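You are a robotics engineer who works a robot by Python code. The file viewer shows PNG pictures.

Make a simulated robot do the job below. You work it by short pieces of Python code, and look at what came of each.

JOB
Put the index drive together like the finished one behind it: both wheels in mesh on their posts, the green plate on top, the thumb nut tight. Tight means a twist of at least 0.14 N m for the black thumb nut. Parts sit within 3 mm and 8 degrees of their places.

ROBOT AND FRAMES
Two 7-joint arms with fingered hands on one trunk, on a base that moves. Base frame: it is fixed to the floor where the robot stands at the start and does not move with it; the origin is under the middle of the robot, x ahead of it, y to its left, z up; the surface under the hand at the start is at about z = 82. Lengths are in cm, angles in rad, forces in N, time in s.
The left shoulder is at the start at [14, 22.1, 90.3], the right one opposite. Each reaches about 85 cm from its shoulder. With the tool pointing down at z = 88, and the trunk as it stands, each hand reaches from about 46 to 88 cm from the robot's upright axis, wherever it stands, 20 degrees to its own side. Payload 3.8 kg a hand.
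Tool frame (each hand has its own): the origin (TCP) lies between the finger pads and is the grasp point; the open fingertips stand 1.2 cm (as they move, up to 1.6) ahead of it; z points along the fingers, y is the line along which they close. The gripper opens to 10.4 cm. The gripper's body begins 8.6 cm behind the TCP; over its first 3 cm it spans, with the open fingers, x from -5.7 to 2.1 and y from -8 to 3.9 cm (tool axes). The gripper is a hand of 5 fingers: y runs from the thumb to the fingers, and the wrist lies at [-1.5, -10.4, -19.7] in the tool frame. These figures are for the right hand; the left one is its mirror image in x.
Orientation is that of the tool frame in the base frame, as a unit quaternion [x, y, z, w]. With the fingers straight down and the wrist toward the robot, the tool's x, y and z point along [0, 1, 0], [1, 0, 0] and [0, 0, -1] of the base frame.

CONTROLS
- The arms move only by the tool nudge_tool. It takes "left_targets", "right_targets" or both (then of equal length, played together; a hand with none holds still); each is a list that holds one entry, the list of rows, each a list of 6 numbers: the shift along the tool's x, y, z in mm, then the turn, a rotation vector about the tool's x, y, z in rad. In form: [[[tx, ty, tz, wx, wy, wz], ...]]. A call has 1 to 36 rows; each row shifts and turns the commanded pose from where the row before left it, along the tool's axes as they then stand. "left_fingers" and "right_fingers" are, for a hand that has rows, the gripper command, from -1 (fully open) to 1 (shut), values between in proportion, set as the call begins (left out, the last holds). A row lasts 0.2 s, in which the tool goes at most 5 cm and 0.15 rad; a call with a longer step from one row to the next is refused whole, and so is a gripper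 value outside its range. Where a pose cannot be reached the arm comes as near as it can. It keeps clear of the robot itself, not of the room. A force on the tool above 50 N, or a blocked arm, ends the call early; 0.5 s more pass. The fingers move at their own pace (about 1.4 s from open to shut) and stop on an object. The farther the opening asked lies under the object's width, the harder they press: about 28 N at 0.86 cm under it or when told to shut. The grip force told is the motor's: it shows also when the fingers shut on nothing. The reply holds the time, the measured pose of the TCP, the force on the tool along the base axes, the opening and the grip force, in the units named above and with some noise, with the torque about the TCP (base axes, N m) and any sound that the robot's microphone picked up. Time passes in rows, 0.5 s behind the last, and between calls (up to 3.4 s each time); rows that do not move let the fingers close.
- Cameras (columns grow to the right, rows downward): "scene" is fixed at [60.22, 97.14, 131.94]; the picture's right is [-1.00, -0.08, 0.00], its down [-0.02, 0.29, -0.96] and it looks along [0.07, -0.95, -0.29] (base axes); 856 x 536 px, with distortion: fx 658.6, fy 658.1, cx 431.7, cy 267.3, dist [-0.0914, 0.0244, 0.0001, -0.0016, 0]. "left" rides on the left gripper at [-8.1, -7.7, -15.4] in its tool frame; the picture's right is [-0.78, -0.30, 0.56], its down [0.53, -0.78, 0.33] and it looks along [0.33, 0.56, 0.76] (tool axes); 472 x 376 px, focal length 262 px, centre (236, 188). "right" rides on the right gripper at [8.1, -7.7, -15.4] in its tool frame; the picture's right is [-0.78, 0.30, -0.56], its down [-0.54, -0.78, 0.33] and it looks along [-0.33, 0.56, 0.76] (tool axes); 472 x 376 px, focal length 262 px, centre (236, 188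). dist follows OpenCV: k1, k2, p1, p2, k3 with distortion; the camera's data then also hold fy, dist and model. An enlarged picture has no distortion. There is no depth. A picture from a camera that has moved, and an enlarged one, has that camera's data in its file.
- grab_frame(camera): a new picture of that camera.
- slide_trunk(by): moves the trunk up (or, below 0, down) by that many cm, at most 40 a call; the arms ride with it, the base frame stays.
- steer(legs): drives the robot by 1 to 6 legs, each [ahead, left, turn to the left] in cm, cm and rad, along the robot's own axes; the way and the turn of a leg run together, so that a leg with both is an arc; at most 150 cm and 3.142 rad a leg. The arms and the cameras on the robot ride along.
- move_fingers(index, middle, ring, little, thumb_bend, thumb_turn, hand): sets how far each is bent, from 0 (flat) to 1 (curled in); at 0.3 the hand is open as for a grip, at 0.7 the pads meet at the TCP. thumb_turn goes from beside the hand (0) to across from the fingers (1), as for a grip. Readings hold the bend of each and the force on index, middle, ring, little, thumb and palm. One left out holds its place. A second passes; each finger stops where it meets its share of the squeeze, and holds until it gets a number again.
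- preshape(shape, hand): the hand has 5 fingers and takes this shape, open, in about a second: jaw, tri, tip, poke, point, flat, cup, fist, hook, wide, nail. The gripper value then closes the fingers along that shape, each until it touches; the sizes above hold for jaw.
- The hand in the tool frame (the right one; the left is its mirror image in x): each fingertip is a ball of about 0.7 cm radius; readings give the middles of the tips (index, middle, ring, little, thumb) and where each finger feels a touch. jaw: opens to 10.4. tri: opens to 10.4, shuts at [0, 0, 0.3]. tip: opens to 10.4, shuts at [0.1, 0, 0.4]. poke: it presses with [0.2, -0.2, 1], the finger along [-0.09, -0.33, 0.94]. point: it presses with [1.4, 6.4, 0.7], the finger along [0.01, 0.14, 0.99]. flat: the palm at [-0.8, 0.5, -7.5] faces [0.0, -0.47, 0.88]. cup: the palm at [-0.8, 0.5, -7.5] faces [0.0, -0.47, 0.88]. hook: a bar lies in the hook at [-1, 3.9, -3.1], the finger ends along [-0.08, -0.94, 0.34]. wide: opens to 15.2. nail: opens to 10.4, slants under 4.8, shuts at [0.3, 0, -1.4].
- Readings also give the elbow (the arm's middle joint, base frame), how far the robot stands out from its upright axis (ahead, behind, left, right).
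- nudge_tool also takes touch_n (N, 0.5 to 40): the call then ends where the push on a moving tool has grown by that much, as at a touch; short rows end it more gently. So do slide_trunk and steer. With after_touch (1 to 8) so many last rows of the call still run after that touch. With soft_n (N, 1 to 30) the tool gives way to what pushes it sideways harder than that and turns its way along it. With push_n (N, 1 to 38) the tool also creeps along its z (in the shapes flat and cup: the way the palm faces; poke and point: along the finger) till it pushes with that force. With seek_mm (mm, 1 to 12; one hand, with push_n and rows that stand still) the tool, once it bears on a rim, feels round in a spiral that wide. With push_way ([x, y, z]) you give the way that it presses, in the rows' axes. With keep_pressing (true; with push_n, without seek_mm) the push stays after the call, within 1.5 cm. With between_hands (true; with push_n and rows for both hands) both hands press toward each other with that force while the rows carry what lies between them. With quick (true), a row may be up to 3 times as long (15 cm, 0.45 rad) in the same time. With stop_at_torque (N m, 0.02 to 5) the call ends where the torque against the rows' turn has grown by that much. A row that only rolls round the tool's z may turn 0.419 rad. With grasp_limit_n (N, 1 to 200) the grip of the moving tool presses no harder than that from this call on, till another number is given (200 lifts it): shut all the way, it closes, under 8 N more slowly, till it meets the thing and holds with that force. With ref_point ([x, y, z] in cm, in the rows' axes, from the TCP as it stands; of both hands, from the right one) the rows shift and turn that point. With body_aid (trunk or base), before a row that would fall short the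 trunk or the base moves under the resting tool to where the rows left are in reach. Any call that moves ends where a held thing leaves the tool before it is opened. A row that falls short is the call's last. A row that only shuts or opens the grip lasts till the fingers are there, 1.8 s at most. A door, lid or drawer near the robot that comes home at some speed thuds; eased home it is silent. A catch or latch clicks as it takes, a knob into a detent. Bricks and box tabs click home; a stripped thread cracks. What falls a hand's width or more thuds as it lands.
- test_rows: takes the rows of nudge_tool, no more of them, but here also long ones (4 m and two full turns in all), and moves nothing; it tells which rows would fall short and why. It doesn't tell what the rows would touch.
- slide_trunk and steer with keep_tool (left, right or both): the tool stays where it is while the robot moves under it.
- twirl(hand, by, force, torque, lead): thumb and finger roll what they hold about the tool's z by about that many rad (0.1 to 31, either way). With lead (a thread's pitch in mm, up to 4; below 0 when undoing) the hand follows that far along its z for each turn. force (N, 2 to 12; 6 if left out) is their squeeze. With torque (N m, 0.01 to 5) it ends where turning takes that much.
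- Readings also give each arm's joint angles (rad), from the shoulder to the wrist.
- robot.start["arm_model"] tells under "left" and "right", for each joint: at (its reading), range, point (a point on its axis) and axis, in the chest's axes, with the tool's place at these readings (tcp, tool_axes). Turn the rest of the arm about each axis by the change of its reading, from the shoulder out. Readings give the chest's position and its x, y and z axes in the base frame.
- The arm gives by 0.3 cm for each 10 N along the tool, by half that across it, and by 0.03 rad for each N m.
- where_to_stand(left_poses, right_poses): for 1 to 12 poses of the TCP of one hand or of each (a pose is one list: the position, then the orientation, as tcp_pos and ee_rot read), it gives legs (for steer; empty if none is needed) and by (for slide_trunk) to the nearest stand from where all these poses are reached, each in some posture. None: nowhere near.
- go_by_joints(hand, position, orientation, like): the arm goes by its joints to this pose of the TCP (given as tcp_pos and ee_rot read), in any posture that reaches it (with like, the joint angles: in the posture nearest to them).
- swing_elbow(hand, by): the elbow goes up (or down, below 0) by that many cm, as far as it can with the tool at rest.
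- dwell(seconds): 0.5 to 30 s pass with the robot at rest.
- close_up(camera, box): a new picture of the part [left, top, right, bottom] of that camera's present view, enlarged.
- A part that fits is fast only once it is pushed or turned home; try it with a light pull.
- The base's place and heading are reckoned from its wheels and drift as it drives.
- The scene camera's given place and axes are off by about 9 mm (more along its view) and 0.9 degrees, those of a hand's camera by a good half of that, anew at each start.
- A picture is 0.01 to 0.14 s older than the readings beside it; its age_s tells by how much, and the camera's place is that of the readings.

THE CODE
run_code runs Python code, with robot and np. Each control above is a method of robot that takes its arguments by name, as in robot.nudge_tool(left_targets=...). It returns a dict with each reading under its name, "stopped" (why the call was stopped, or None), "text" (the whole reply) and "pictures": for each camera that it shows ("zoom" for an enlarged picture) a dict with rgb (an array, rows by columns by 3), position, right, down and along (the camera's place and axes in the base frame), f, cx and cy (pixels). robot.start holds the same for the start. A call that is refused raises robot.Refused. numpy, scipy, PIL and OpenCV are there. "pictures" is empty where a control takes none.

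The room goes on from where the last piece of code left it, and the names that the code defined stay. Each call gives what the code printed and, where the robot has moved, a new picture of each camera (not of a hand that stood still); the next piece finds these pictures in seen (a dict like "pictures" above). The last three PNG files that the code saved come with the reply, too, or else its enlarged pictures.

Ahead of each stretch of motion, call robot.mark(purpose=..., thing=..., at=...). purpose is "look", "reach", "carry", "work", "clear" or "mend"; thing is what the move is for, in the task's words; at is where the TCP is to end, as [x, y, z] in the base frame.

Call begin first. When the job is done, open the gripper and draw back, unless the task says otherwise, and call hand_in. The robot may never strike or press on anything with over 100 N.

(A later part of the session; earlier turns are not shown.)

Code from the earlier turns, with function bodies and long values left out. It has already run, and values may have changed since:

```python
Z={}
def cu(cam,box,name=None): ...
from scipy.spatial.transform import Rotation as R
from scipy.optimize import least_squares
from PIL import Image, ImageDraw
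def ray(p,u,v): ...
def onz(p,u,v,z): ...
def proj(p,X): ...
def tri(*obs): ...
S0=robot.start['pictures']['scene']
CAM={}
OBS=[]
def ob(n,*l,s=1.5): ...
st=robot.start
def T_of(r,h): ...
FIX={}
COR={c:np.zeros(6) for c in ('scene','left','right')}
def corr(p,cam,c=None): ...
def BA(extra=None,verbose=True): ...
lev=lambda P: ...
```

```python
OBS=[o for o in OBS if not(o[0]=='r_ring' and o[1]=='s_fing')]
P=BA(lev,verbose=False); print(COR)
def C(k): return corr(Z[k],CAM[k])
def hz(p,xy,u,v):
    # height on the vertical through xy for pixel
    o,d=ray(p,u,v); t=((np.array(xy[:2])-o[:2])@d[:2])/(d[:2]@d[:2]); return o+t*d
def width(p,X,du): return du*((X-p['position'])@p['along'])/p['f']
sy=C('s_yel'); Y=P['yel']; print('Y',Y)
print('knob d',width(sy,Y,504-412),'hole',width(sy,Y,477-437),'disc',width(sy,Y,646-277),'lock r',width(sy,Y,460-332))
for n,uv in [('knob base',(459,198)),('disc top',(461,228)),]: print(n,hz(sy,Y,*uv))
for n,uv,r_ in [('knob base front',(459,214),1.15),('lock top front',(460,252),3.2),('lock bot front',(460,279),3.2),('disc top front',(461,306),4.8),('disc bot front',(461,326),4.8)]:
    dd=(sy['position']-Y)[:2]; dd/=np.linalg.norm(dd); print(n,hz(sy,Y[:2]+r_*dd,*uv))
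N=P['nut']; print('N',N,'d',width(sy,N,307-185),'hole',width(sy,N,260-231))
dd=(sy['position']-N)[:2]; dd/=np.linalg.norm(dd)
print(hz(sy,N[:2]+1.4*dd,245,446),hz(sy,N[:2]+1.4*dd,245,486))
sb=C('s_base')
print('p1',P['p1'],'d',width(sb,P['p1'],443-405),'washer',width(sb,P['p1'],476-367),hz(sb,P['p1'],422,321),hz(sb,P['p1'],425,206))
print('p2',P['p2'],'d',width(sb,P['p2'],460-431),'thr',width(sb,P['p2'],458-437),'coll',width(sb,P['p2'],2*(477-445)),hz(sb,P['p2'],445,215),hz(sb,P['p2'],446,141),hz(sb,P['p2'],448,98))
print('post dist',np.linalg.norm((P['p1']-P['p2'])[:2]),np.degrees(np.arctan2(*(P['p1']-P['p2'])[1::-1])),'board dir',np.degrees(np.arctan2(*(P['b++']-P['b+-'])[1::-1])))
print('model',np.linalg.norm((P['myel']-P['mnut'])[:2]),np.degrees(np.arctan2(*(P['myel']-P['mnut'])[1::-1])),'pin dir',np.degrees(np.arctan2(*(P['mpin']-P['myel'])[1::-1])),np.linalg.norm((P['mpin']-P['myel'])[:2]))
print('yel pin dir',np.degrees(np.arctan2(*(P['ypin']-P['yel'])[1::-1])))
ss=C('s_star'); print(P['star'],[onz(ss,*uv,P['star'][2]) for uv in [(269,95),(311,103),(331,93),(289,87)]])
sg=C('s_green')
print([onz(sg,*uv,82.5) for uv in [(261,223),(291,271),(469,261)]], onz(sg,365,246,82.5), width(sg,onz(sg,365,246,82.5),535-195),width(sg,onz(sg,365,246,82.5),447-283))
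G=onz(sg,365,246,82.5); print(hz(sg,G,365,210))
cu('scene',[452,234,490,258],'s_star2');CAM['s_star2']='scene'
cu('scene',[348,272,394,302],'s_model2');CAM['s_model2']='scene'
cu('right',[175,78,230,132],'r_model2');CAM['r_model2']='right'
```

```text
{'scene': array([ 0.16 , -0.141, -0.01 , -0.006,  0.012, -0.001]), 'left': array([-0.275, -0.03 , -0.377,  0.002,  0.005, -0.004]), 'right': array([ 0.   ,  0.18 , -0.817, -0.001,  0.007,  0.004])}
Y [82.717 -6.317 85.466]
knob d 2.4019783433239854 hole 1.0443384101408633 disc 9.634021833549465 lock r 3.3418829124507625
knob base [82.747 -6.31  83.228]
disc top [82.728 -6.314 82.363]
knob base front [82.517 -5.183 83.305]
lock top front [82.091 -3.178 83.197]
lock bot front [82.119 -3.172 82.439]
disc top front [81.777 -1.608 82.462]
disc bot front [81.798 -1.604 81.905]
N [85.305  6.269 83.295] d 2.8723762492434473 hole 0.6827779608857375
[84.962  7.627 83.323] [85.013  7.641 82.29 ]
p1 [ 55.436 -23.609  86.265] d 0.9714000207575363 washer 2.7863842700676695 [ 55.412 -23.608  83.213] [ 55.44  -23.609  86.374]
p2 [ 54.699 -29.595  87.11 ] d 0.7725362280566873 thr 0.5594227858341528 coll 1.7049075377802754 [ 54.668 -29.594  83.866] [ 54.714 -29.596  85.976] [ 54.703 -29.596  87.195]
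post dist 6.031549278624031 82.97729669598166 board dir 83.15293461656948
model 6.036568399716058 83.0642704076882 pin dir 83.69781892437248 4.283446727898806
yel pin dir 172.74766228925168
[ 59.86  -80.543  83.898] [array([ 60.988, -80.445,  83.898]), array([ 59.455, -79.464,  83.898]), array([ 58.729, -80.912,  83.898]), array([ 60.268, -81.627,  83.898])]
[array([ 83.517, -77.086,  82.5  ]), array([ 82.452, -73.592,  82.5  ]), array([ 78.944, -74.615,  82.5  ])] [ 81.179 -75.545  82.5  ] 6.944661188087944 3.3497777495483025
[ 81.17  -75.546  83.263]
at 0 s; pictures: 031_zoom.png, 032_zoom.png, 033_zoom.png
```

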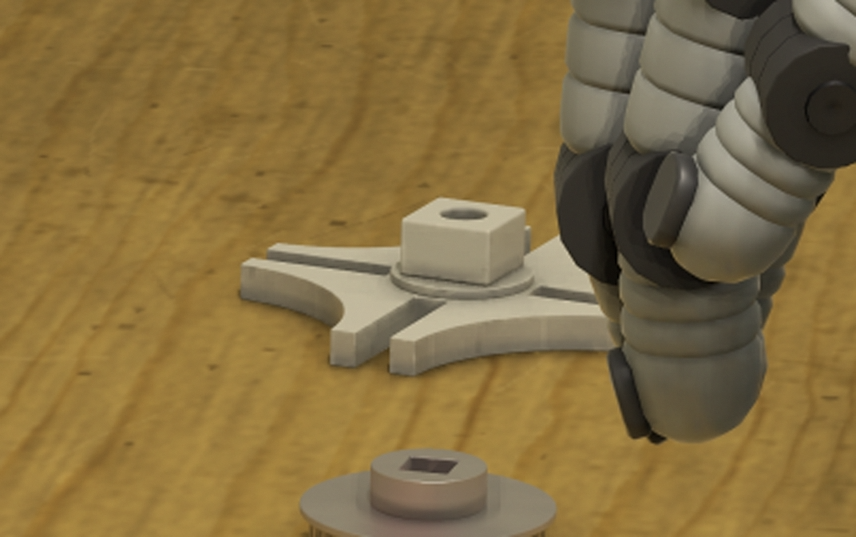

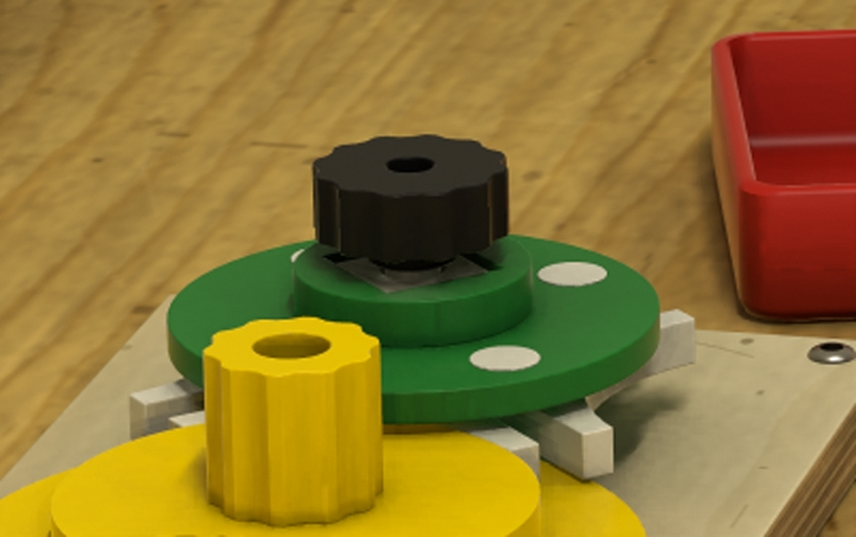

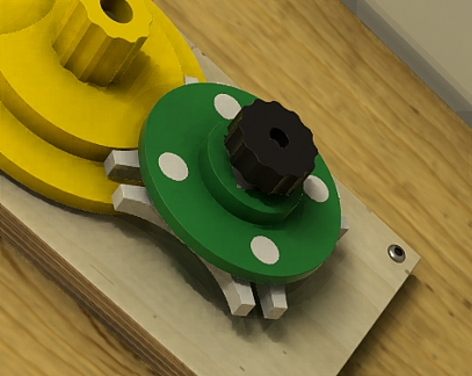

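```python
def Rz(psi):  # tool down, tool y heading psi (deg)
    return R.from_euler('z',psi,degrees=True)*R.from_matrix(np.array([[0,1,0],[1,0,0],[0,0,-1.]]).T)
def pose(p,psi): return [float(a) for a in p]+[float(a) for a in Rz(psi).as_quat()]
def wts(**k):
    r=robot.where_to_stand(**k); print({a:b for a,b in r.items() if a not in('pictures',)})
wts(right_poses=[pose([81.2,-75.8,83.5],-40)])
wts(right_poses=[pose([59.9,-80.5,84],-28)])
wts(right_poses=[pose([59.9,-80.5,84],-28),pose([54.7,-29.6,88],38)])
wts(right_poses=[pose([81.2,-75.8,83.5],-28),pose([59.9,-80.5,84],-28),pose([54.7,-29.6,88],38)])
wts(left_poses=[pose([82.7,-6.3,85],0),pose([55.4,-23.6,88],-90),pose([85.3,6.3,83.5],0),pose([54.7,-29.6,88],-50)])
wts(right_poses=[pose([82.7,-6.3,85],45),pose([55.4,-23.6,88],-45)])
cu('scene',[520,270,856,536],'s_floor');CAM['s_floor']='scene'
cu('right',[0,190,240,376],'r_floor');CAM['r_floor']='right'
cu('scene',[580,130,856,320],'s_side');CAM['s_side']='scene'
```

```text
{'stopped': None, 'text': 'legs: [[22.5, -15.0, 0.0]]\nby: 0.0', 'legs': [[22.5, -15.0, 0.0]], 'by': 0.0}
{'stopped': None, 'text': 'legs: [[15.0, -15.0, 0.0]]\nby: 0.0', 'legs': [[15.0, -15.0, 0.0]], 'by': 0.0}
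{'stopped': None, 'text': 'legs: [[15.0, -15.0, 0.0]]\nby: 0.0', 'legs': [[15.0, -15.0, 0.0]], 'by': 0.0}
{'stopped': None, 'text': 'legs: [[15.0, -22.5, 0.0]]\nby: 0.0', 'legs': [[15.0, -22.5, 0.0]], 'by': 0.0}
{'stopped': None, 'text': 'legs: [[15.0, -7.5, 0.0]]\nby: 0.0', 'legs': [[15.0, -7.5, 0.0]], 'by': 0.0}
{'stopped': None, 'text': 'legs: [[15.0, 0.0, 0.0]]\nby: 0.0', 'legs': [[15.0, 0.0, 0.0]], 'by': 0.0}
at 0 s; pictures: scene, 040_zoom.png, 041_zoom.png, 042_zoom.png
```

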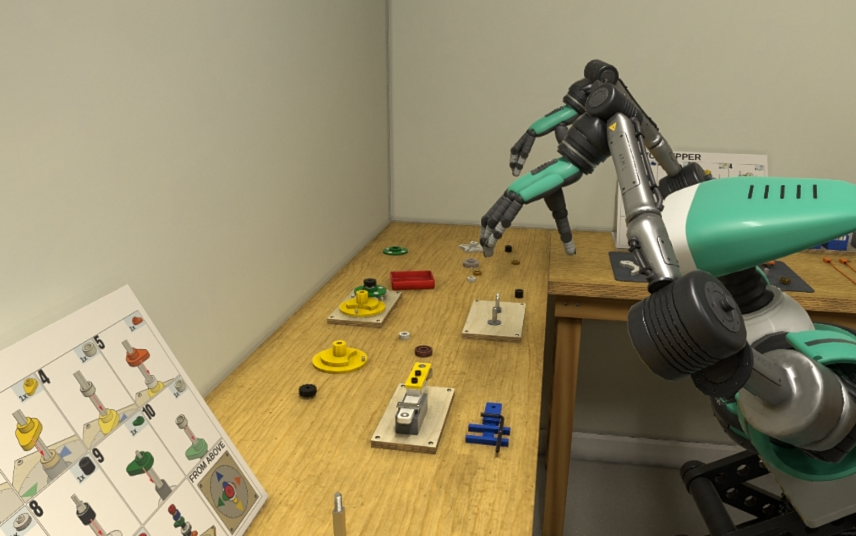

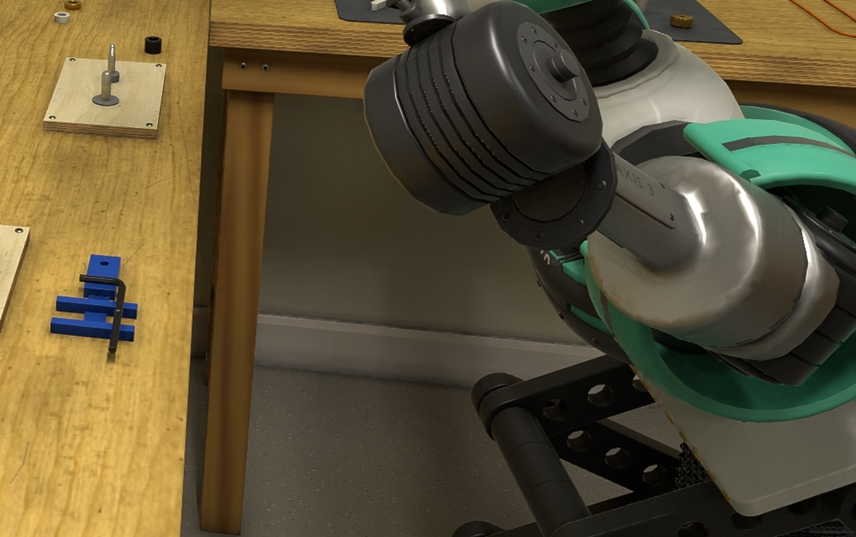

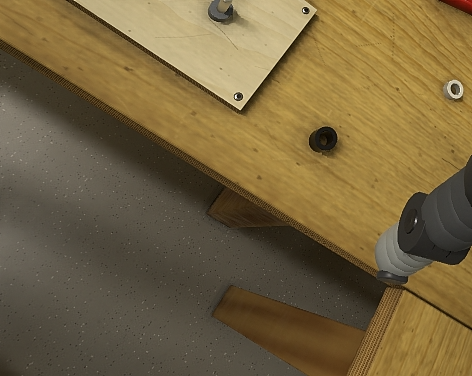

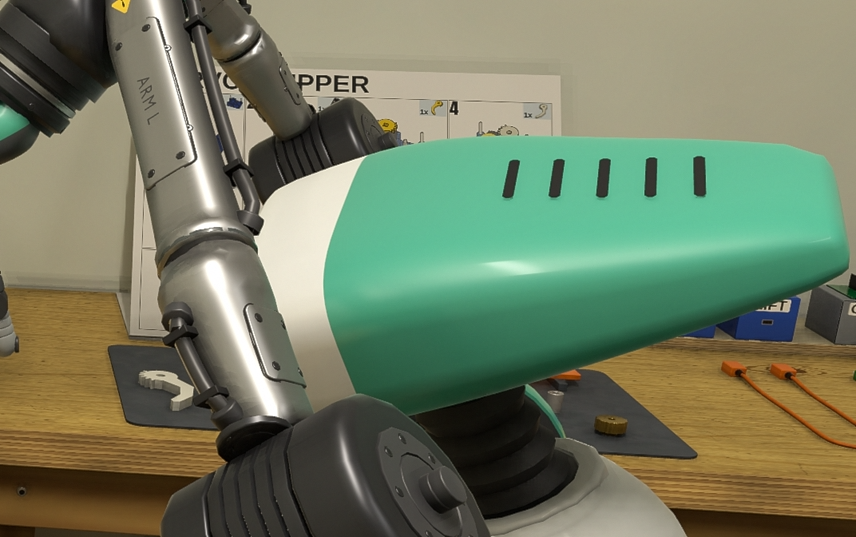

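```python
print('leg',onz(C('s_floor'),221,533,0),onz(C('r_floor'),224,302,0),onz(C('r_floor'),215,200,0))
print('corner',onz(C('r_floor'),388,288,82),onz(C('r_floor'),350,370,82),onz(C('r_floor'),0,45,82),onz(corr(S0,'scene'),850,305,82))
AM=robot.start['arm_model']
def fk(h,q):
    m=AM[h]; Rr=np.eye(3); t=np.zeros(3); pts=[]
    for i in range(7):
        a=np.array(m['axis'][i]); a/=np.linalg.norm(a); p=np.array(m['point'][i])
        pts.append(Rr@p+t)
        Ri=R.from_rotvec(a*(q[i]-m['at'][i])).as_matrix()
        t=Rr@(p-Ri@p)+t; Rr=Rr@Ri
    return Rr@np.array(m['tcp'])+t, Rr@np.array(m['tool_axes']).T, np.array(pts)
CH0=(np.array(st['chest position']),np.array(st['chest axes']).T)
def ik(h,p,Rt,chest=CH0,q0=None,n=6,seed=0):
    lo,hi=np.array(AM[h]['range']).T; rng=np.random.default_rng(seed)
    pc=chest[1].T@(np.array(p)-chest[0]); Rc=chest[1].T@Rt.as_matrix(); out=[]
    for k in range(n):
        qs=np.array(AM[h]['at'] if q0 is None else q0) if k==0 else rng.uniform(lo,hi)
        qs=np.clip(qs,lo+1e-3,hi-1e-3)
        def f(q):
            a,b,_=fk(h,q); m=np.minimum(q-lo,hi-q)
            return np.r_[a-pc,30*R.from_matrix(b@Rc.T).as_rotvec(),0.3*np.maximum(0,.4-m)]
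        s=least_squares(f,qs,bounds=(lo,hi),max_nfev=60)
        out.append((np.linalg.norm(s.fun[:6]),np.minimum(s.x-lo,hi-s.x).min(),s.x,chest[1]@fk(h,s.x)[2][3]+chest[0]))
    return out
def rowto(p0,R0,p1,R1):
    return [float(a) for a in np.r_[10*R0.inv().apply(np.array(p1)-p0),(R0.inv()*R1).as_rotvec()]]
def test(h,poses,r=st,off=(0,0,0)):
    p,q=T_of(r,h); rows=[]
    for x,psi in poses:
        x=np.array(x)-off; rows.append(rowto(p,q,x,Rz(psi))); p,q=x,Rz(psi)
    return robot.test_rows(**{h+'_targets':[rows]})['text']
for off in [(15,-10,0),(15,-15,0),(18,-12,0)]:
    print('== stand',off)
    print('R star',test('right',[([59.9,-80.5,92],-28),([59.9,-80.5,84],-28),([59.9,-80.5,92],-28),([54.7,-29.6,92],38),([54.7,-29.6,85.5],38)],off=off))
    print('R green',test('right',[([81.2,-75.8,88],-40),([81.2,-75.8,83],-40),([81.2,-75.8,92],-40),([54.7,-29.6,92],26),([54.7,-29.6,85.5],26)],off=off))
    print('L yel',test('left',[([82.7,-6.3,90],10),([82.7,-6.3,85],10),([82.7,-6.3,92],10),([55.4,-23.6,92],-80),([55.4,-23.6,86],-80),([55.4,-23.6,95],-80),([85.3,6.3,90],0),([85.3,6.3,83],0),([85.3,6.3,92],0),([54.7,-29.6,92],-50),([54.7,-29.6,87],-50)],off=off))
```

```text
leg [ 34.714 -59.535   0.   ] [ 34.873 -60.027   0.   ] [ 51.095 -48.459   0.   ]
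corner [ 41.141 -53.05   82.   ] [ 35.014 -52.237  82.   ] [ 45.526 -19.472  82.   ] [-25.065 -41.774  82.   ]
== stand (15, -10, 0)
R star right hand would fall short: row 5 (row 5: joint 4 at its end (1 is at the shoulder); short by 1.1 cm and 0.0 rad; the last pose is in reach with the trunk moved by 15.0 cm; with body_aid the robot looks for a place from which the rows are in reach)
right fingertips at the last pose, as now bent (base frame): [[43.8, -15.7, 85.2], [45.0, -17.0, 85.1], [46.0, -18.4, 85.5], [46.8, -19.7, 87.4], [35.0, -23.4, 85.3]]
R green right hand would fall short: row 5 (row 5: joint 4 at its end (1 is at the shoulder); short by 3.0 cm and 0.0 rad; the last pose is in reach with the trunk moved by 20.0 cm; with body_aid the robot looks for a place from which the rows are in reach)
right fingertips at the last pose, as now bent (base frame): [[44.6, -16.7, 85.2], [45.4, -18.2, 85.1], [46.2, -19.7, 85.5], [46.6, -21.1, 87.4], [34.3, -22.4, 85.3]]
L yel every row is in reach
left fingertips at the last pose, as now bent (base frame): [[42.9, -24.4, 86.8], [44.3, -23.3, 86.7], [45.6, -22.3, 87.1], [46.6, -21.1, 89.0], [35.8, -15.0, 86.9]]
== stand (15, -15, 0)
R star right hand would fall short: row 5 (row 5: joint 4 at its end (1 is at the shoulder); short by 2.0 cm and 0.0 rad; the last pose is in reach with the trunk moved by 15.0 cm; with body_aid the robot looks for a place from which the rows are in reach)
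right fingertips at the last pose, as now bent (base frame): [[43.8, -10.7, 85.2], [45.0, -12.0, 85.1], [46.0, -13.4, 85.5], [46.8, -14.7, 87.4], [35.0, -18.4, 85.3]]
R green right hand would fall short: row 5 (row 5: joint 4 at its end (1 is at the shoulder); short by 3.4 cm and 0.0 rad; the last pose is in reach with the trunk moved by 20.0 cm; with body_aid the robot looks for a place from which the rows are in reach)
right fingertips at the last pose, as now bent (base frame): [[44.6, -11.7, 85.2], [45.4, -13.2, 85.1], [46.2, -14.7, 85.5], [46.6, -16.1, 87.4], [34.3, -17.4, 85.3]]
L yel left hand would fall short: row 10, 11 (row 10: the arm would meet the robot's body; short by 1.1 cm and 0.017 rad; another posture of the arm reaches the last pose; with body_aid the robot looks for a place from which the rows are in reach)
left fingertips at the last pose, as now bent (base frame): [[42.9, -19.4, 86.8], [44.3, -18.3, 86.7], [45.6, -17.3, 87.1], [46.6, -16.1, 89.0], [35.8, -10.0, 86.9]]
== stand (18, -12, 0)
R star right hand would fall short: row 5 (row 5: joint 4 at its end (1 is at the shoulder); short by 4.5 cm and 0.0 rad; the last pose is in reach with the trunk moved by 20.0 cm; with body_aid the robot looks for a place from which the rows are in reach)
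right fingertips at the last pose, as now bent (base frame): [[40.8, -13.7, 85.2], [42.0, -15.0, 85.1], [43.0, -16.4, 85.5], [43.8, -17.7, 87.4], [32.0, -21.4, 85.3]]
R green right hand would fall short: row 5 (row 5: joint 4 at its end (1 is at the shoulder); short by 5.8 cm and 0.0 rad; the last pose is in reach with the trunk moved by 25.0 cm; with body_aid the robot looks for a place from which the rows are in reach)
right fingertips at the last pose, as now bent (base frame): [[41.6, -14.7, 85.2], [42.4, -16.2, 85.1], [43.2, -17.7, 85.5], [43.6, -19.1, 87.4], [31.3, -20.4, 85.3]]
L yel left hand would fall short: row 10, 11 (row 10: the arm would meet the robot's body; short by 8.4 cm and 0.157 rad; the last pose is in reach with the trunk moved by 5.0 cm; with body_aid the robot looks for a place from which the rows are in reach)
left fingertips at the last pose, as now bent (base frame): [[39.9, -22.4, 86.8], [41.3, -21.4, 86.7], [42.6, -20.3, 87.1], [43.6, -19.1, 89.0], [32.8, -13.0, 86.9]]
at 0 s; pictures: scene
```

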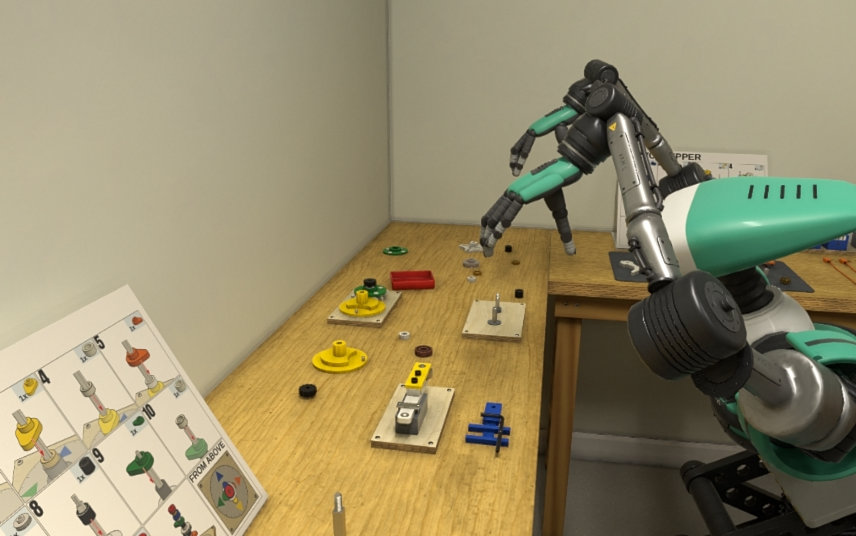

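```python
wts(right_poses=[pose([150,0,100],0)])
wts(right_poses=[pose([81.2,-75.8,83.5],-40),pose([59.9,-80.5,84],-28),pose([54.7,-29.6,85.5],38),pose([54.7,-29.6,85.5],26)],left_poses=[pose([82.7,-6.3,85],10),pose([55.4,-23.6,86],-80),pose([85.3,6.3,83.5],0),pose([54.7,-29.6,88],-50)])
r0=corr(robot.start['pictures']['right'],'right'); l0=corr(robot.start['pictures']['left'],'left')
print(onz(r0,0,376,20),onz(r0,0,260,20),onz(l0,472,376,20),onz(l0,300,376,20))
def short(t): return t.split('\n')[0][:330]
for off in [(10,-17,0),(11,-15,0),(12,-14,0),(9,-15,0)]:
    print('== stand',off)
    print('R star',short(test('right',[([59.9,-80.5,92],-28),([59.9,-80.5,84],-28),([59.9,-80.5,92],-28),([54.7,-29.6,92],38),([54.7,-29.6,85],38)],off=off)))
    print('R green',short(test('right',[([81.2,-75.8,88],-35),([81.2,-75.8,83],-35),([81.2,-75.8,92],-35),([54.7,-29.6,92],31),([54.7,-29.6,85.5],31)],off=off)))
    print('L yel',short(test('left',[([82.7,-6.3,90],20),([82.7,-6.3,85],20),([82.7,-6.3,92],20),([55.4,-23.6,92],-70),([55.4,-23.6,86],-70),([55.4,-23.6,95],-70),([85.3,6.3,90],0),([85.3,6.3,83],0),([85.3,6.3,92],0),([54.7,-29.6,92],-50),([54.7,-29.6,87],-50)],off=off)))
cu('scene',[488,288,508,312],'s_thr');CAM['s_thr']='scene'
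```

```text
{'stopped': None, 'text': 'legs: None\nby: None', 'legs': None, 'by': None}
{'stopped': None, 'text': 'legs: [[15.0, -30.0, 0.0]]\nby: 10.0', 'legs': [[15.0, -30.0, 0.0]], 'by': 10.0}
[ 18.775 -32.023  20.   ] [ 43.881 -13.665  20.   ] [25.631 -2.552 20.   ] [37.258 43.671 20.   ]
== stand (10, -17, 0)
R star every row is in reach
R green every row is in reach
L yel every row is in reach
== stand (11, -15, 0)
R star every row is in reach
R green every row is in reach
L yel every row is in reach
== stand (12, -14, 0)
R star every row is in reach
R green every row is in reach
L yel every row is in reach
== stand (9, -15, 0)
R star every row is in reach
R green right hand would fall short: row 3 (row 3: the arm is stretched; short by 2.9 cm and 0.0 rad; another posture of the arm reaches the last pose; with body_aid the robot looks for a place from which the rows are in reach)
L yel every row is in reach
at 0 s; pictures: scene, 068_zoom.png
```

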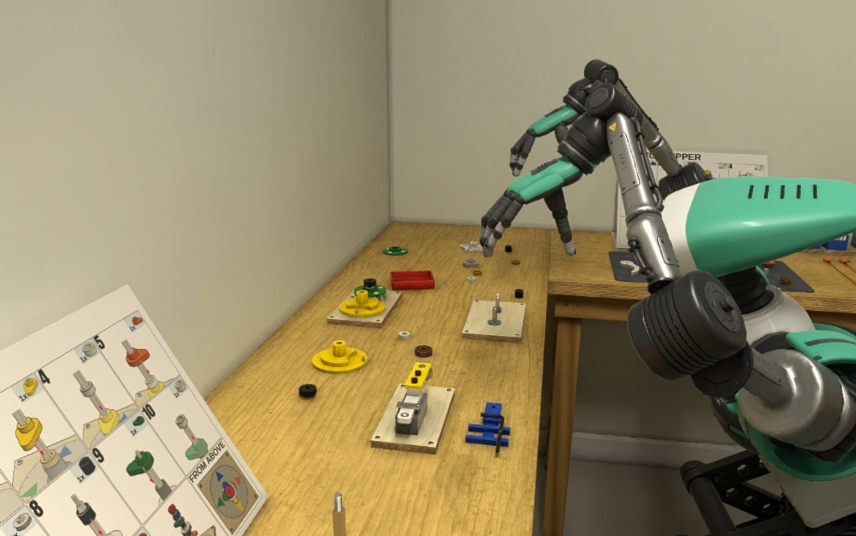

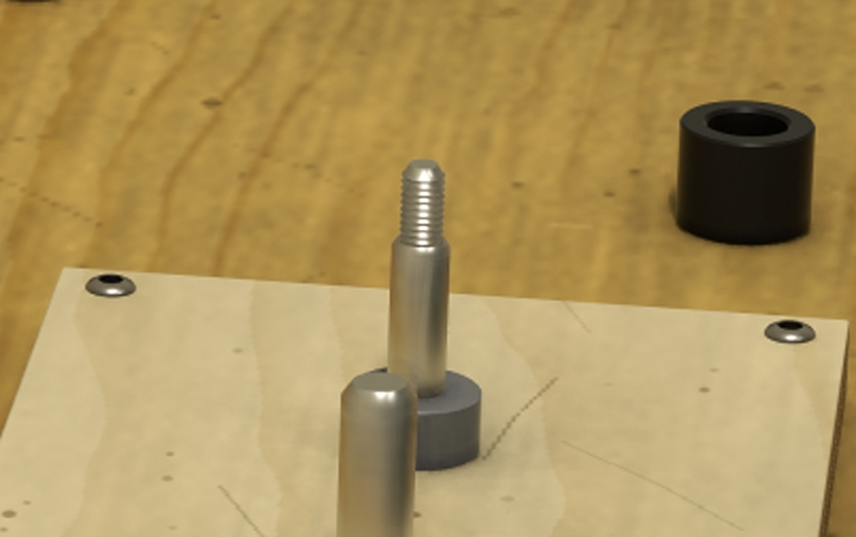

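```python
LAST={'r':st}
def show(r,h=None):
    LAST['r']=r
    print('stopped:',r['stopped'],'t',r.get('time'))
    for hh in ([h] if h else ['left','right']):
        if hh+'_tcp_pos' not in r: continue
        p,q=T_of(r,hh); m=q.as_matrix()
        print(hh,p,'yaw %.2f'%np.degrees(np.arctan2(m[1,1],m[0,1])),'zaxis',m[:,2],'F',r[hh+'_contact_force'],'M',r[hh+'_moment'],'open',r[hh+'_opening'],'grip',r[hh+'_gripper_force'])
    return r
robot.mark(purpose='reach',thing='yellow wheel',at=[82.7,-6.3,85])
r=show(robot.steer(legs=[[11.5,-16,0]]))
print(r['text'])
```

```text
stopped: None t 2.0
left [ 63.11 -11.45 106.52] yaw -0.08 zaxis [-0.001  0.001 -1.   ] F [0.9, -0.2, -1.0] M [0.03, 0.01, 0.04] open 10.35 grip 0.1
right [ 56.7  -54.86 110.75] yaw -0.16 zaxis [-0.001  0.004 -1.   ] F [0.0, 0.1, 0.0] M [0.03, 0.0, 0.01] open 10.38 grip 0.2
time: 2.0
left_tcp_pos: [63.11, -11.45, 106.52]
left_ee_rot: [0.708, 0.707, 0.0, -0.001]
left_contact_force: [0.9, -0.2, -1.0]
left_moment: [0.03, 0.01, 0.04]
left_opening: 10.35
left_gripper_force: 0.1
left_shape: jaw
left_bend: [0.3, 0.3, 0.3, 0.3, 0.3, 0.97]
left_finger forces: [0.0, 0.0, 0.0, 0.0, 0.0, 0.0]
left_fingertips: [[-0.56, 5.72, 0.32], [1.11, 5.98, 0.39], [2.86, 6.02, -0.03], [4.28, 5.7, -1.83], [-0.02, -5.83, 0.19]]
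left_joint angles: [2.601, 0.426, -1.093, 1.588, 1.482, -2.011, 1.122]
left_elbow: [48.79, 15.72, 105.78]
right_tcp_pos: [56.7, -54.86, 110.75]
right_ee_rot: [0.708, 0.706, 0.001, -0.002]
right_contact_force: [0.0, 0.1, 0.0]
right_moment: [0.03, 0.0, 0.01]
right_opening: 10.38
right_gripper_force: 0.2
right_shape: jaw
right_bend: [0.3, 0.3, 0.3, 0.3, 0.3, 0.97]
right_finger forces: [0.1, 0.0, 0.0, 0.1, 0.1, 0.0]
right_fingertips: [[0.62, 5.73, 0.33], [-1.12, 6.0, 0.36], [-2.8, 5.94, 0.06], [-4.29, 5.69, -1.92], [0.01, -5.98, 0.25]]
right_joint angles: [0.668, 2.087, 0.668, 1.534, 2.03, -1.723, 0.281]
right_elbow: [24.58, -62.7, 106.5]
trunk travel left (down, up): [-2.5, 43.1]
robot x, y, heading: [11.39, -16.15, -0.001]
stands out: [59.2, 35.7, 39.3, 53.9]
chest position: [22.1, -16.09, 92.1]
chest axes: [[0.8859, -0.0007, -0.4639], [0.0012, 1.0, 0.0008], [0.4639, -0.0013, 0.8859]]
at 2 s; pictures: scene, right, left
```

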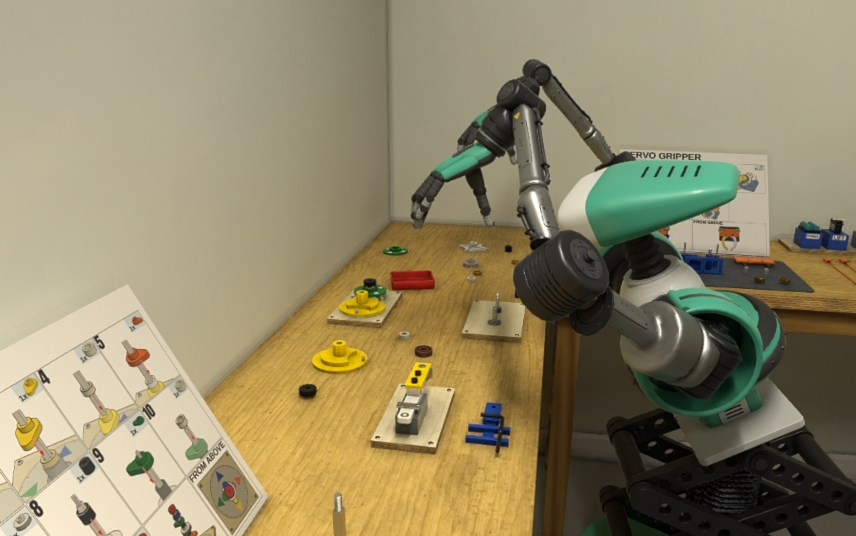

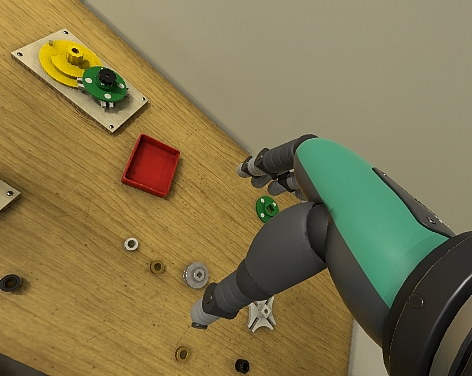

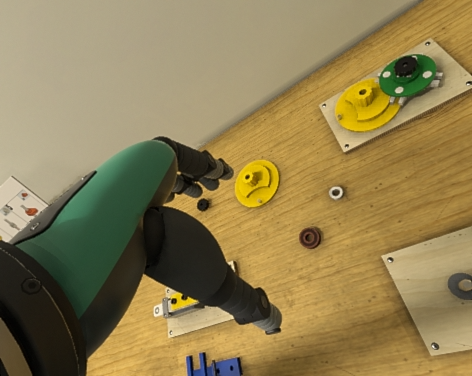

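```python
def look(cam,X,half,key,base=None):
    b=base or robot.grab_frame(camera=cam)['pictures'][cam]
    c=corr(b,cam); u,v=proj(c,X); d=(np.array(X)-c['position'])@c['along']; hp=half*c['f']/d
    H,W=b['rgb'].shape[:2]; hv=hp; hu=hp*W/H
    u=min(max(u,hu),W-hu); v=min(max(v,hv),H-hv)
    box=[int(round(a)) for a in (u-hu,v-hv,u+hu,v+hv)]
    cu(cam,box,key); CAM[key]=cam
    p=C(key); H,W=p['rgb'].shape[:2]; out={}
    for n,x in P.items():
        uv=proj(p,x)
        if 0<uv[0]<W and 0<uv[1]<H and (x-p['position'])@p['along']>0: out[n]=tuple(np.round(uv,1).tolist())
    print(key,out)
P['green']=np.array([81.2,-75.8,83.26])
look('left',[82,-31,84],10,'l1_model')
look('left',[79,-4,84],10,'l1_yel')
look('left',[57,-21,84],7,'l1_base')
```

```text
l1_model {'m++': (72.3, 215.1), 'm-+': (137.4, 331.6), 'mnut': (306.8, 96.4), 'mpin': (115.5, 246.0), 'myel': (183.8, 177.2)}
l1_yel {'bear': (443.7, 309.5), 'nut': (75.7, 195.3), 'yel': (233.6, 101.6), 'ypin': (273.2, 183.2)}
l1_base {'b++': (221.6, 120.9), 'p1': (455.0, 196.7)}
at 2 s; pictures: 073_zoom.png, 075_zoom.png, 077_zoom.png
```

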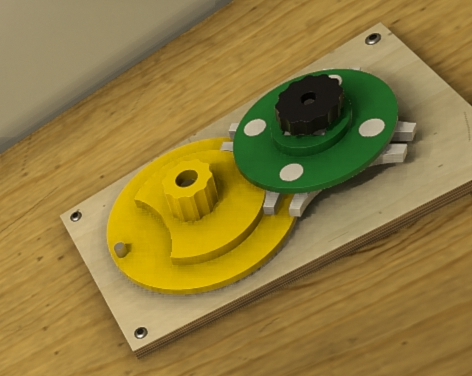

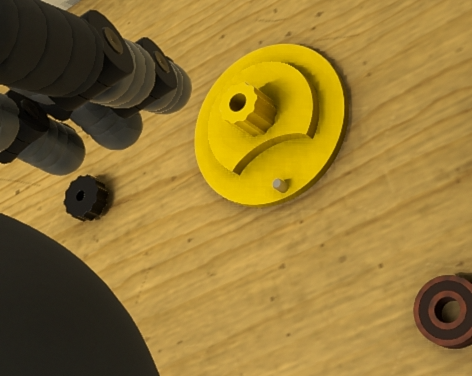

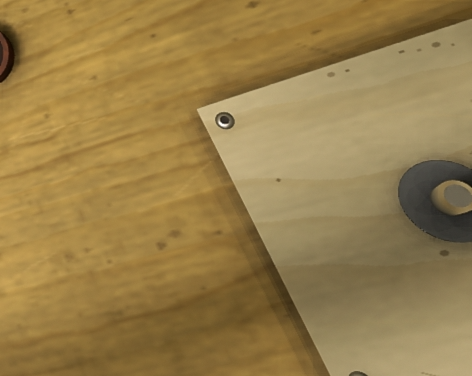

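```python
look('right',[82,-31,84],10,'r1_model')
look('right',P['green'],6.5,'r1_green')
look('right',[56,-76,83],8,'r1_star')
```

```text
r1_model {'m++': (175.5, 54.9), 'm-+': (24.8, 126.3), 'm--': (324.7, 363.3), 'mnut': (313.8, 196.6), 'mpin': (126.0, 83.9), 'myel': (206.9, 116.0)}
r1_green {'green': (235.4, 186.0)}
r1_star {'blk2': (257.3, 369.4), 'brass2': (1.1, 317.9), 'star': (349.6, 134.9)}
at 2 s; pictures: 079_zoom.png, 081_zoom.png, 083_zoom.png
```

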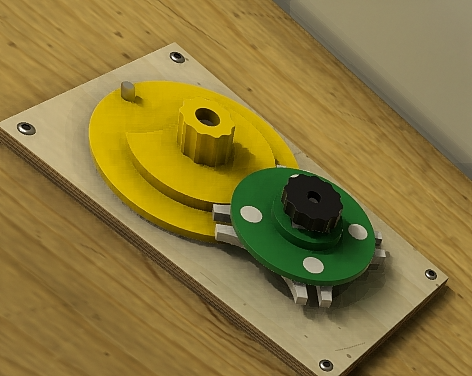

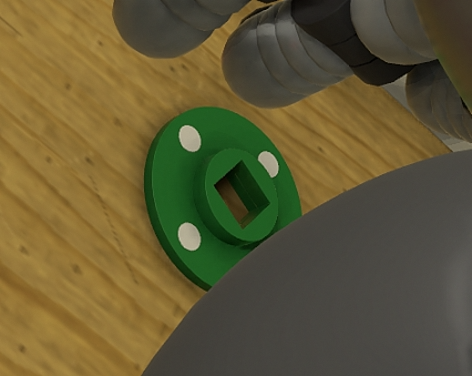

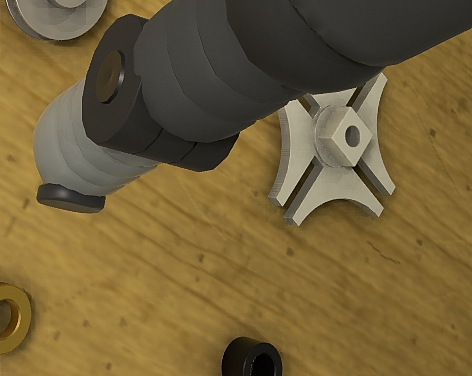

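```python
ob('m++',('l1_model',76,216),('r1_model',177,57)); ob('m-+',('l1_model',141,332),('r1_model',26,128)); ob('m--',('r1_model',326,365))
ob('m+-',('l1_model',373,38),('r1_model',431,274),('r_model',388,241))
ob('mnut',('l1_model',309,97),('r1_model',314,197)); ob('myel',('l1_model',187,178),('r1_model',207,117)); ob('mpin',('l1_model',119,247),('r1_model',127,86))
ob('yel',('l1_yel',237,102));ob('ypin',('l1_yel',277,184));ob('nut',('l1_yel',80,196));ob('bear',('l1_yel',448,310))
ob('b++',('l1_base',225,120));ob('p1',('l1_base',458,196))
ob('star',('r1_star',352,136),('s_star2',464,213));ob('blk2',('r1_star',262,367))
ob('green',('r1_green',242,194),('s_green',365,210))
ob('gd1',('r1_green',268,164),('s_green',261,223));ob('gd2',('r1_green',190,138),('s_green',291,271));ob('gd3',('r1_green',189,236),('s_green',469,261))
STAND0={k for k in Z if k[1]=='_' and k[0] in 'rl'}
DRIFT=np.zeros(3); GRP={}
def gid(k): return (CAM[k],)+tuple(np.round(Z[k]['position'],2))
def corr2(k,c,dr,g):
    p=corr(Z[k],CAM[k],c)
    if CAM[k]=='scene': return p
    Rg=R.from_rotvec(g[3:]); p['position']=p['position']+g[:3]
    if k in STAND0:
        Rd=R.from_rotvec([0,0,dr[2]]); p['position']=Rd.apply(p['position'])+[dr[0],dr[1],0]; Rg=Rd*Rg
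    for a in('right','down','along'): p[a]=Rg.apply(p[a])
    return p
def C(k): return corr2(k,COR[CAM[k]],DRIFT,GRP.get(gid(k),np.zeros(6)))
def BA(extra=None,verbose=True,only=None):
    global DRIFT
    names=sorted({o[0] for o in OBS if o[0] not in FIX}); names=[n for n in names if sum(o[0]==n for o in OBS)>1]
    X0=np.array([tri(*[(C(k),u,v) for m,k,u,v,s in OBS if m==n])[0] for n in names])
    cams=['scene','left','right']; keys=sorted({o[1] for o in OBS}); gs=sorted({gid(k) for k in keys if CAM[k]!='scene'}); n0=21+6*len(gs)
    oo=[o for o in OBS if o[0] in names or o[0] in FIX]
    def res(x):
        Cc={c:x[6*i:6*i+6] for i,c in enumerate(cams)}; dr=x[18:21]; G=dict(zip(gs,x[21:n0].reshape(-1,6)))
        Pp=dict(zip(names,x[n0:].reshape(-1,3)))
        pc={k:corr2(k,Cc[CAM[k]],dr,G.get(gid(k))) for k in keys}; r=[]
        for n,k,u,v,s in oo:
            if n in FIX:
                if CAM[k]=='scene': e=proj(pc[k],R.from_rotvec([0,0,dr[2]]).apply(FIX[n])+[dr[0],dr[1],0])
                else: e=proj(corr(Z[k],CAM[k],Cc[CAM[k]]),FIX[n])
            else: e=proj(pc[k],Pp[n])
            r+=[(e[0]-u)/s,(e[1]-v)/s]
        for c in cams:
            g=1 if c=='scene' else .55
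            r+=list(Cc[c][:3]/(.55*g))+list(Cc[c][3:]/(.009*g))
        r+=list(dr/[.3,.3,.004])+list((x[21:n0].reshape(-1,6)/[.07,.07,.07,.002,.002,.002]).ravel())
        if extra: r+=list(extra(Pp))
        return np.array(r)
    x0=np.concatenate([COR[c] for c in cams]+[DRIFT]+[GRP.get(g,np.zeros(6)) for g in gs]+[X0.ravel()])
    s=least_squares(res,x0,loss='soft_l1',x_scale='jac',max_nfev=15)
    for i,c in enumerate(cams): COR[c]=s.x[6*i:6*i+6]
    DRIFT=s.x[18:21]; GRP.update(dict(zip(gs,s.x[21:n0].reshape(-1,6))))
    Pp=dict(zip(names,s.x[n0:].reshape(-1,3))); sd=np.sqrt(np.diag(np.linalg.inv(s.jac.T@s.jac)))
    if verbose:
        for i,c in enumerate(cams): print(c,COR[c][:3],COR[c][3:]*57.3,'sd',sd[6*i:6*i+3],sd[6*i+3:6*i+6]*57.3)
        print('drift',DRIFT)
        for g in gs: print(g[0],np.array(g[1:]),GRP[g][:3],GRP[g][3:]*57.3)
        for i,n in enumerate(names):
            if only is None or n in only: print(n,Pp[n],sd[n0+3*i:n0+3+3*i])
        for j,o in enumerate(oo):
            e=s.fun[2*j:2*j+2]
            if np.abs(e).max()>1.5: print('res',o,e*o[4])
    return Pp
KEY=['p1','p2','yel','ypin','nut','star','green','gd1','gd2','gd3','b++','myel','mnut']
P=BA(lev,only=KEY)
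```

```text
scene [ 0.238 -0.108  0.088] [-0.363  0.665 -0.043] sd [0.34  0.191 0.436] [0.076 0.154 0.094]
left [-0.255 -0.029 -0.415] [ 0.172  0.188 -0.225] sd [0.112 0.112 0.139] [0.2   0.209 0.161]
right [-0.025  0.143 -0.881] [-0.126  0.478  0.207] sd [0.099 0.114 0.159] [0.191 0.166 0.138]
drift [ 0.015 -0.052  0.   ]
left [ 43.87  -3.35 121.99] [-0.02  -0.011 -0.022] [-0.073  0.055 -0.003]
left [ 55.38 -19.55 121.77] [-0.001  0.004  0.043] [ 0.012 -0.062  0.009]
right [ 37.77 -30.8  126.14] [ 0.016  0.001 -0.008] [-0.019  0.002 -0.008]
right [ 49.26 -46.87 126.12] [0.004 0.001 0.018] [-0.003 -0.043 -0.023]
b++ [ 60.85  -18.915  83.115] [0.128 0.123 0.156]
gd1 [ 83.642 -77.728  82.307] [0.25  0.241 0.196]
gd2 [ 82.571 -74.209  82.312] [0.24  0.223 0.192]
gd3 [ 79.057 -75.28   82.297] [0.234 0.225 0.193]
green [ 81.326 -76.491  82.987] [0.241 0.232 0.193]
mnut [ 81.785 -34.903  87.424] [0.172 0.131 0.156]
myel [ 82.503 -28.921  86.799] [0.169 0.131 0.155]
nut [85.316  6.168 83.245] [0.179 0.184 0.163]
p1 [ 55.466 -23.684  86.22 ] [0.124 0.121 0.154]
p2 [ 54.722 -29.682  87.062] [0.129 0.141 0.155]
star [ 59.907 -80.933  83.782] [0.218 0.264 0.2  ]
yel [82.736 -6.42  85.42 ] [0.165 0.148 0.156]
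ypin [78.505 -5.884 83.193] [0.157 0.145 0.16 ]
at 2 s; pictures: none, as the robot has not moved
```

```python
from scipy.interpolate import PchipInterpolator, CubicSpline
def yaw_of(q): m=q.as_matrix(); return np.degrees(np.arctan2(m[1,1],m[0,1]))
CMD={}
for h in('left','right'):
    p,q=T_of(LAST['r'],h); CMD[h]=(p,Rz(yaw_of(q)))
def plan(h,wps,step=3.6,astep=0.12,n=None,start=None):
    p0,q0=start or CMD[h]; y0=yaw_of(q0)
    W=np.array([np.r_[p0,y0]]+[np.r_[w[0],w[1]] for w in wps],float)
    seg=np.maximum(np.linalg.norm(np.diff(W[:,:3],axis=0),axis=1),np.abs(np.diff(np.radians(W[:,3])))*step/astep)+1e-6
    s=np.r_[0,np.cumsum(seg)]
    f=PchipInterpolator(s,W) if len(W)>2 else (lambda t:W[0]+np.outer(np.atleast_1d(t)/s[-1],W[1]-W[0]))
    ss=np.linspace(0,s[-1],400); D=f(ss)
    L=np.r_[0,np.cumsum(np.maximum(np.linalg.norm(np.diff(D[:,:3],axis=0),axis=1),np.abs(np.diff(np.radians(D[:,3])))*step/astep)+1e-9)]
    if n is None: n=min(36,max(2,int(np.ceil(L[-1]/step))+3))
    v=np.minimum(1,np.minimum((np.arange(n)+1)/2.5,(n-np.arange(n))/3.5)); t=np.cumsum(v)/v.sum()*L[-1]
    D=f(np.interp(t,L,ss)); rows=[];p,q=p0,q0
    for d in D:
        q1=Rz(d[3]); rows.append(rowto(p,q,d[:3],q1)); p,q=d[:3],q1
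    return rows,(p,q)
def go(left=None,right=None,lf=None,rf=None,step=3.6,n=None,hold=0,dry=False,**kw):
    W={h:w for h,w in(('left',left),('right',right)) if w is not None}
    if n is None: n=max(len(plan(h,w,step)[0]) for h,w in W.items())
    PL={h:plan(h,w,step,n=n) for h,w in W.items()}
    a={h+'_targets':[PL[h][0]+[[0.]*6]*hold] for h in PL}
    t=robot.test_rows(**a)['text']
    if dry or 'fall short' in t: print(n,'rows;',t); return None
    if lf is not None: a['left_fingers']=lf
    if rf is not None: a['right_fingers']=rf
    r=robot.nudge_tool(**a,**kw)
    for h in PL:
        CMD[h]=PL[h][1]
        print(h,'err',T_of(r,h)[0]-CMD[h][0])
        if r['stopped']: p,q=T_of(r,h); CMD[h]=(p,CMD[h][1])
    return show(r,list(PL)[0] if len(PL)==1 else None)
def g_of(w): return float(1-2*w/10.4)
def tw(h,tool_xy,psi): return Rz(psi).apply([tool_xy[0],tool_xy[1],0])
psi=20
tgt=P['yel']-tw('left',(0.2,0),psi)
robot.mark(purpose='reach',thing='yellow wheel',at=[tgt[0],tgt[1],84.9])
r=go(left=[([77,-8,96],14),([tgt[0],tgt[1],88.3],psi)],lf=g_of(5.4))
print(r['left_fingertips'],r['left_joint angles'],r['chest position'])
```

```text
left err [-0.074  0.077  0.02 ]
stopped: None t 5.2
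left [82.73 -6.53 88.32] yaw 19.79 zaxis [ 0.001  0.004 -1.   ] F [-0.6, -0.1, 0.3] M [0.0, 0.0, -0.01] open 5.36 grip 0.2
[[-0.6, 3.44, 0.34], [1.17, 3.41, 0.44], [2.73, 3.45, -0.01], [4.25, 3.7, -1.1], [0.02, -3.51, 0.26]] [2.316, 0.424, -1.44, 1.344, 1.136, -1.651, 1.192] [21.94, -16.03, 92.28]
at 5 s; pictures: scene, left
```

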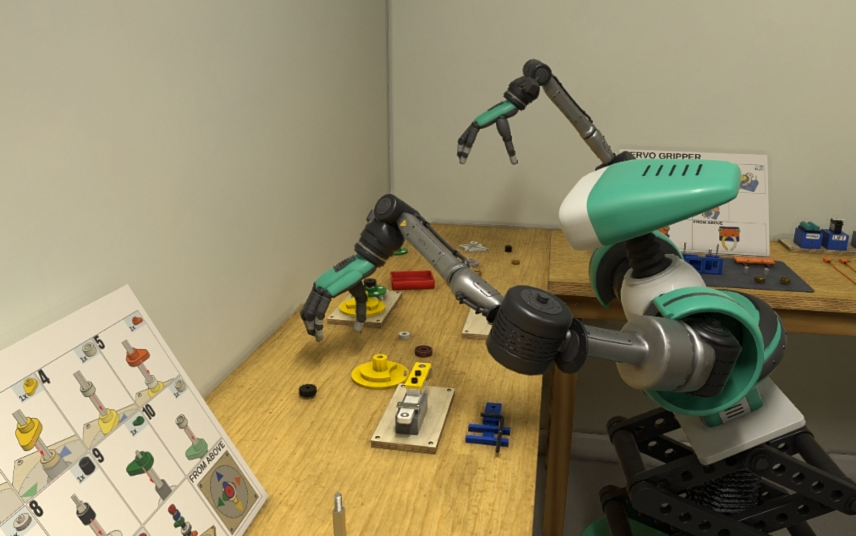

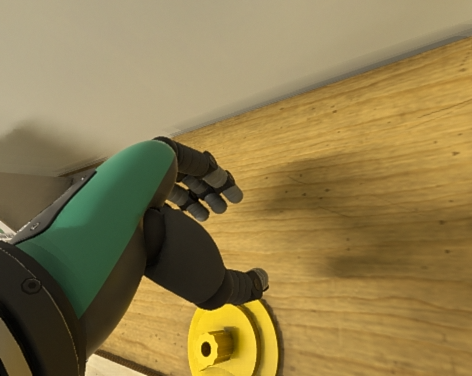

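```python
print(r['text'])
cu('scene',[340,340,430,400],'s2_yel');CAM['s2_yel']='scene'
cu('left',[175,286,289,376],'l2_yel');CAM['l2_yel']='left'
a=seen['scene']['rgb'].astype(int); b=S0['rgb'].astype(int)
d=np.abs(a-b).sum(2).clip(0,255).astype(np.uint8)
Image.fromarray(d[200:500,270:580]).resize((930,900)).save('diff.png')
```

```text
time: 5.2
left_tcp_pos: [82.73, -6.53, 88.32]
left_ee_rot: [0.575, 0.818, 0.002, -0.001]
left_contact_force: [-0.6, -0.1, 0.3]
left_moment: [0.0, 0.0, -0.01]
left_opening: 5.36
left_gripper_force: 0.2
left_shape: jaw
left_bend: [0.49, 0.49, 0.49, 0.49, 0.49, 1.0]
left_finger forces: [0.0, 0.0, 0.1, 0.0, 0.0, 0.0]
left_fingertips: [[-0.6, 3.44, 0.34], [1.17, 3.41, 0.44], [2.73, 3.45, -0.01], [4.25, 3.7, -1.1], [0.02, -3.51, 0.26]]
left_joint angles: [2.316, 0.424, -1.44, 1.344, 1.136, -1.651, 1.192]
left_elbow: [52.06, 15.53, 98.22]
right_tcp_pos: [56.64, -54.74, 110.81]
right_ee_rot: [0.707, 0.707, 0.001, -0.001]
right_contact_force: [0.1, -0.5, -0.5]
right_moment: [0.02, 0.02, 0.0]
right_opening: 10.38
right_gripper_force: 0.0
right_shape: jaw
right_bend: [0.3, 0.3, 0.3, 0.3, 0.3, 0.97]
right_finger forces: [0.1, 0.0, 0.0, 0.1, 0.0, 0.0]
right_fingertips: [[0.62, 5.73, 0.33], [-1.12, 6.0, 0.36], [-2.8, 5.94, 0.06], [-4.29, 5.69, -1.92], [0.01, -5.98, 0.25]]
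right_joint angles: [0.667, 2.082, 0.665, 1.541, 2.026, -1.719, 0.283]
right_elbow: [24.66, -62.63, 106.57]
left joints allow a turn about the tool's z of: [1.92, -1.047]
trunk travel left (down, up): [-2.5, 43.1]
robot x, y, heading: [11.37, -16.11, -0.001]
stands out: [77.5, 35.6, 38.5, 53.9]
chest position: [21.94, -16.03, 92.28]
chest axes: [[0.8877, -0.0009, -0.4604], [0.001, 1.0, 0.0001], [0.4604, -0.0006, 0.8877]]
at 5 s; pictures: diff.png
```

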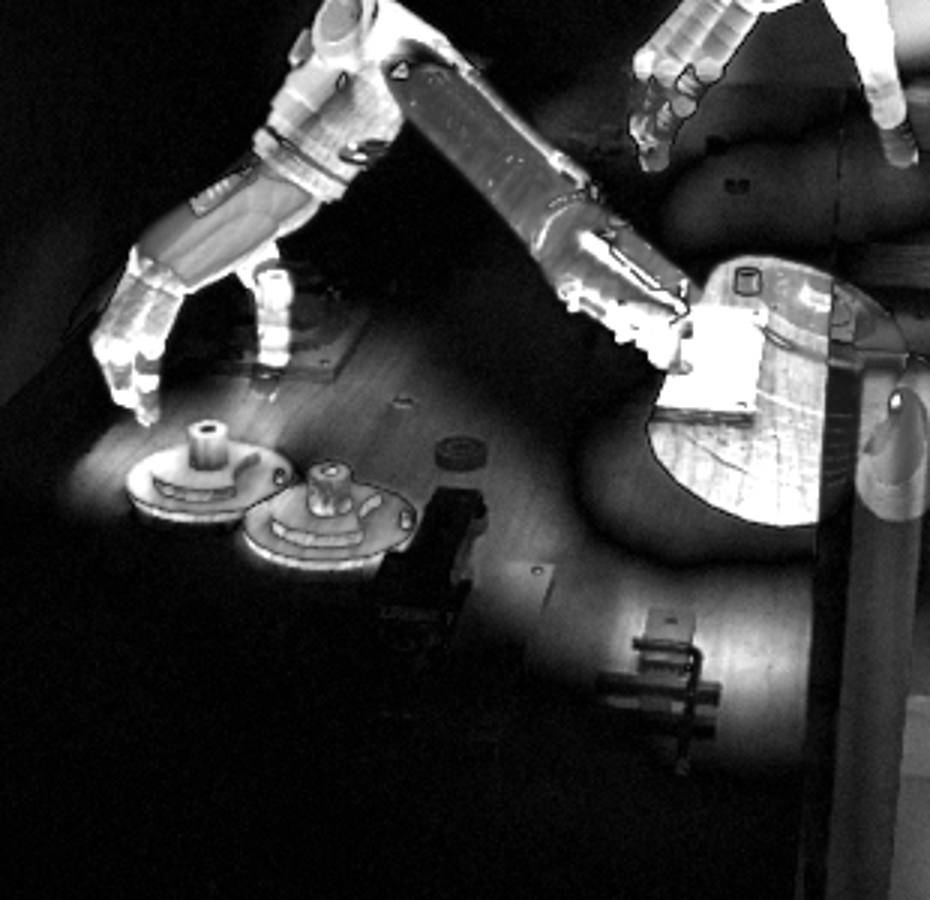

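```python
def save(key,name=None,sc=1,marks=None):
    im=Image.fromarray(Z[key]['rgb']); im=im.resize((im.width*sc,im.height*sc),Image.LANCZOS) if sc!=1 else im
    if marks is not None:
        dr=ImageDraw.Draw(im)
        for u,v in (np.atleast_2d(proj(C(key),marks))+.5)*sc-.5: dr.ellipse([u-1,v-1,u+1,v+1],fill=(255,0,255))
    im.save((name or key)+'.png')
save('s2_yel');save('l2_yel')
```

```text
at 5 s; pictures: s2_yel.png, l2_yel.png
```

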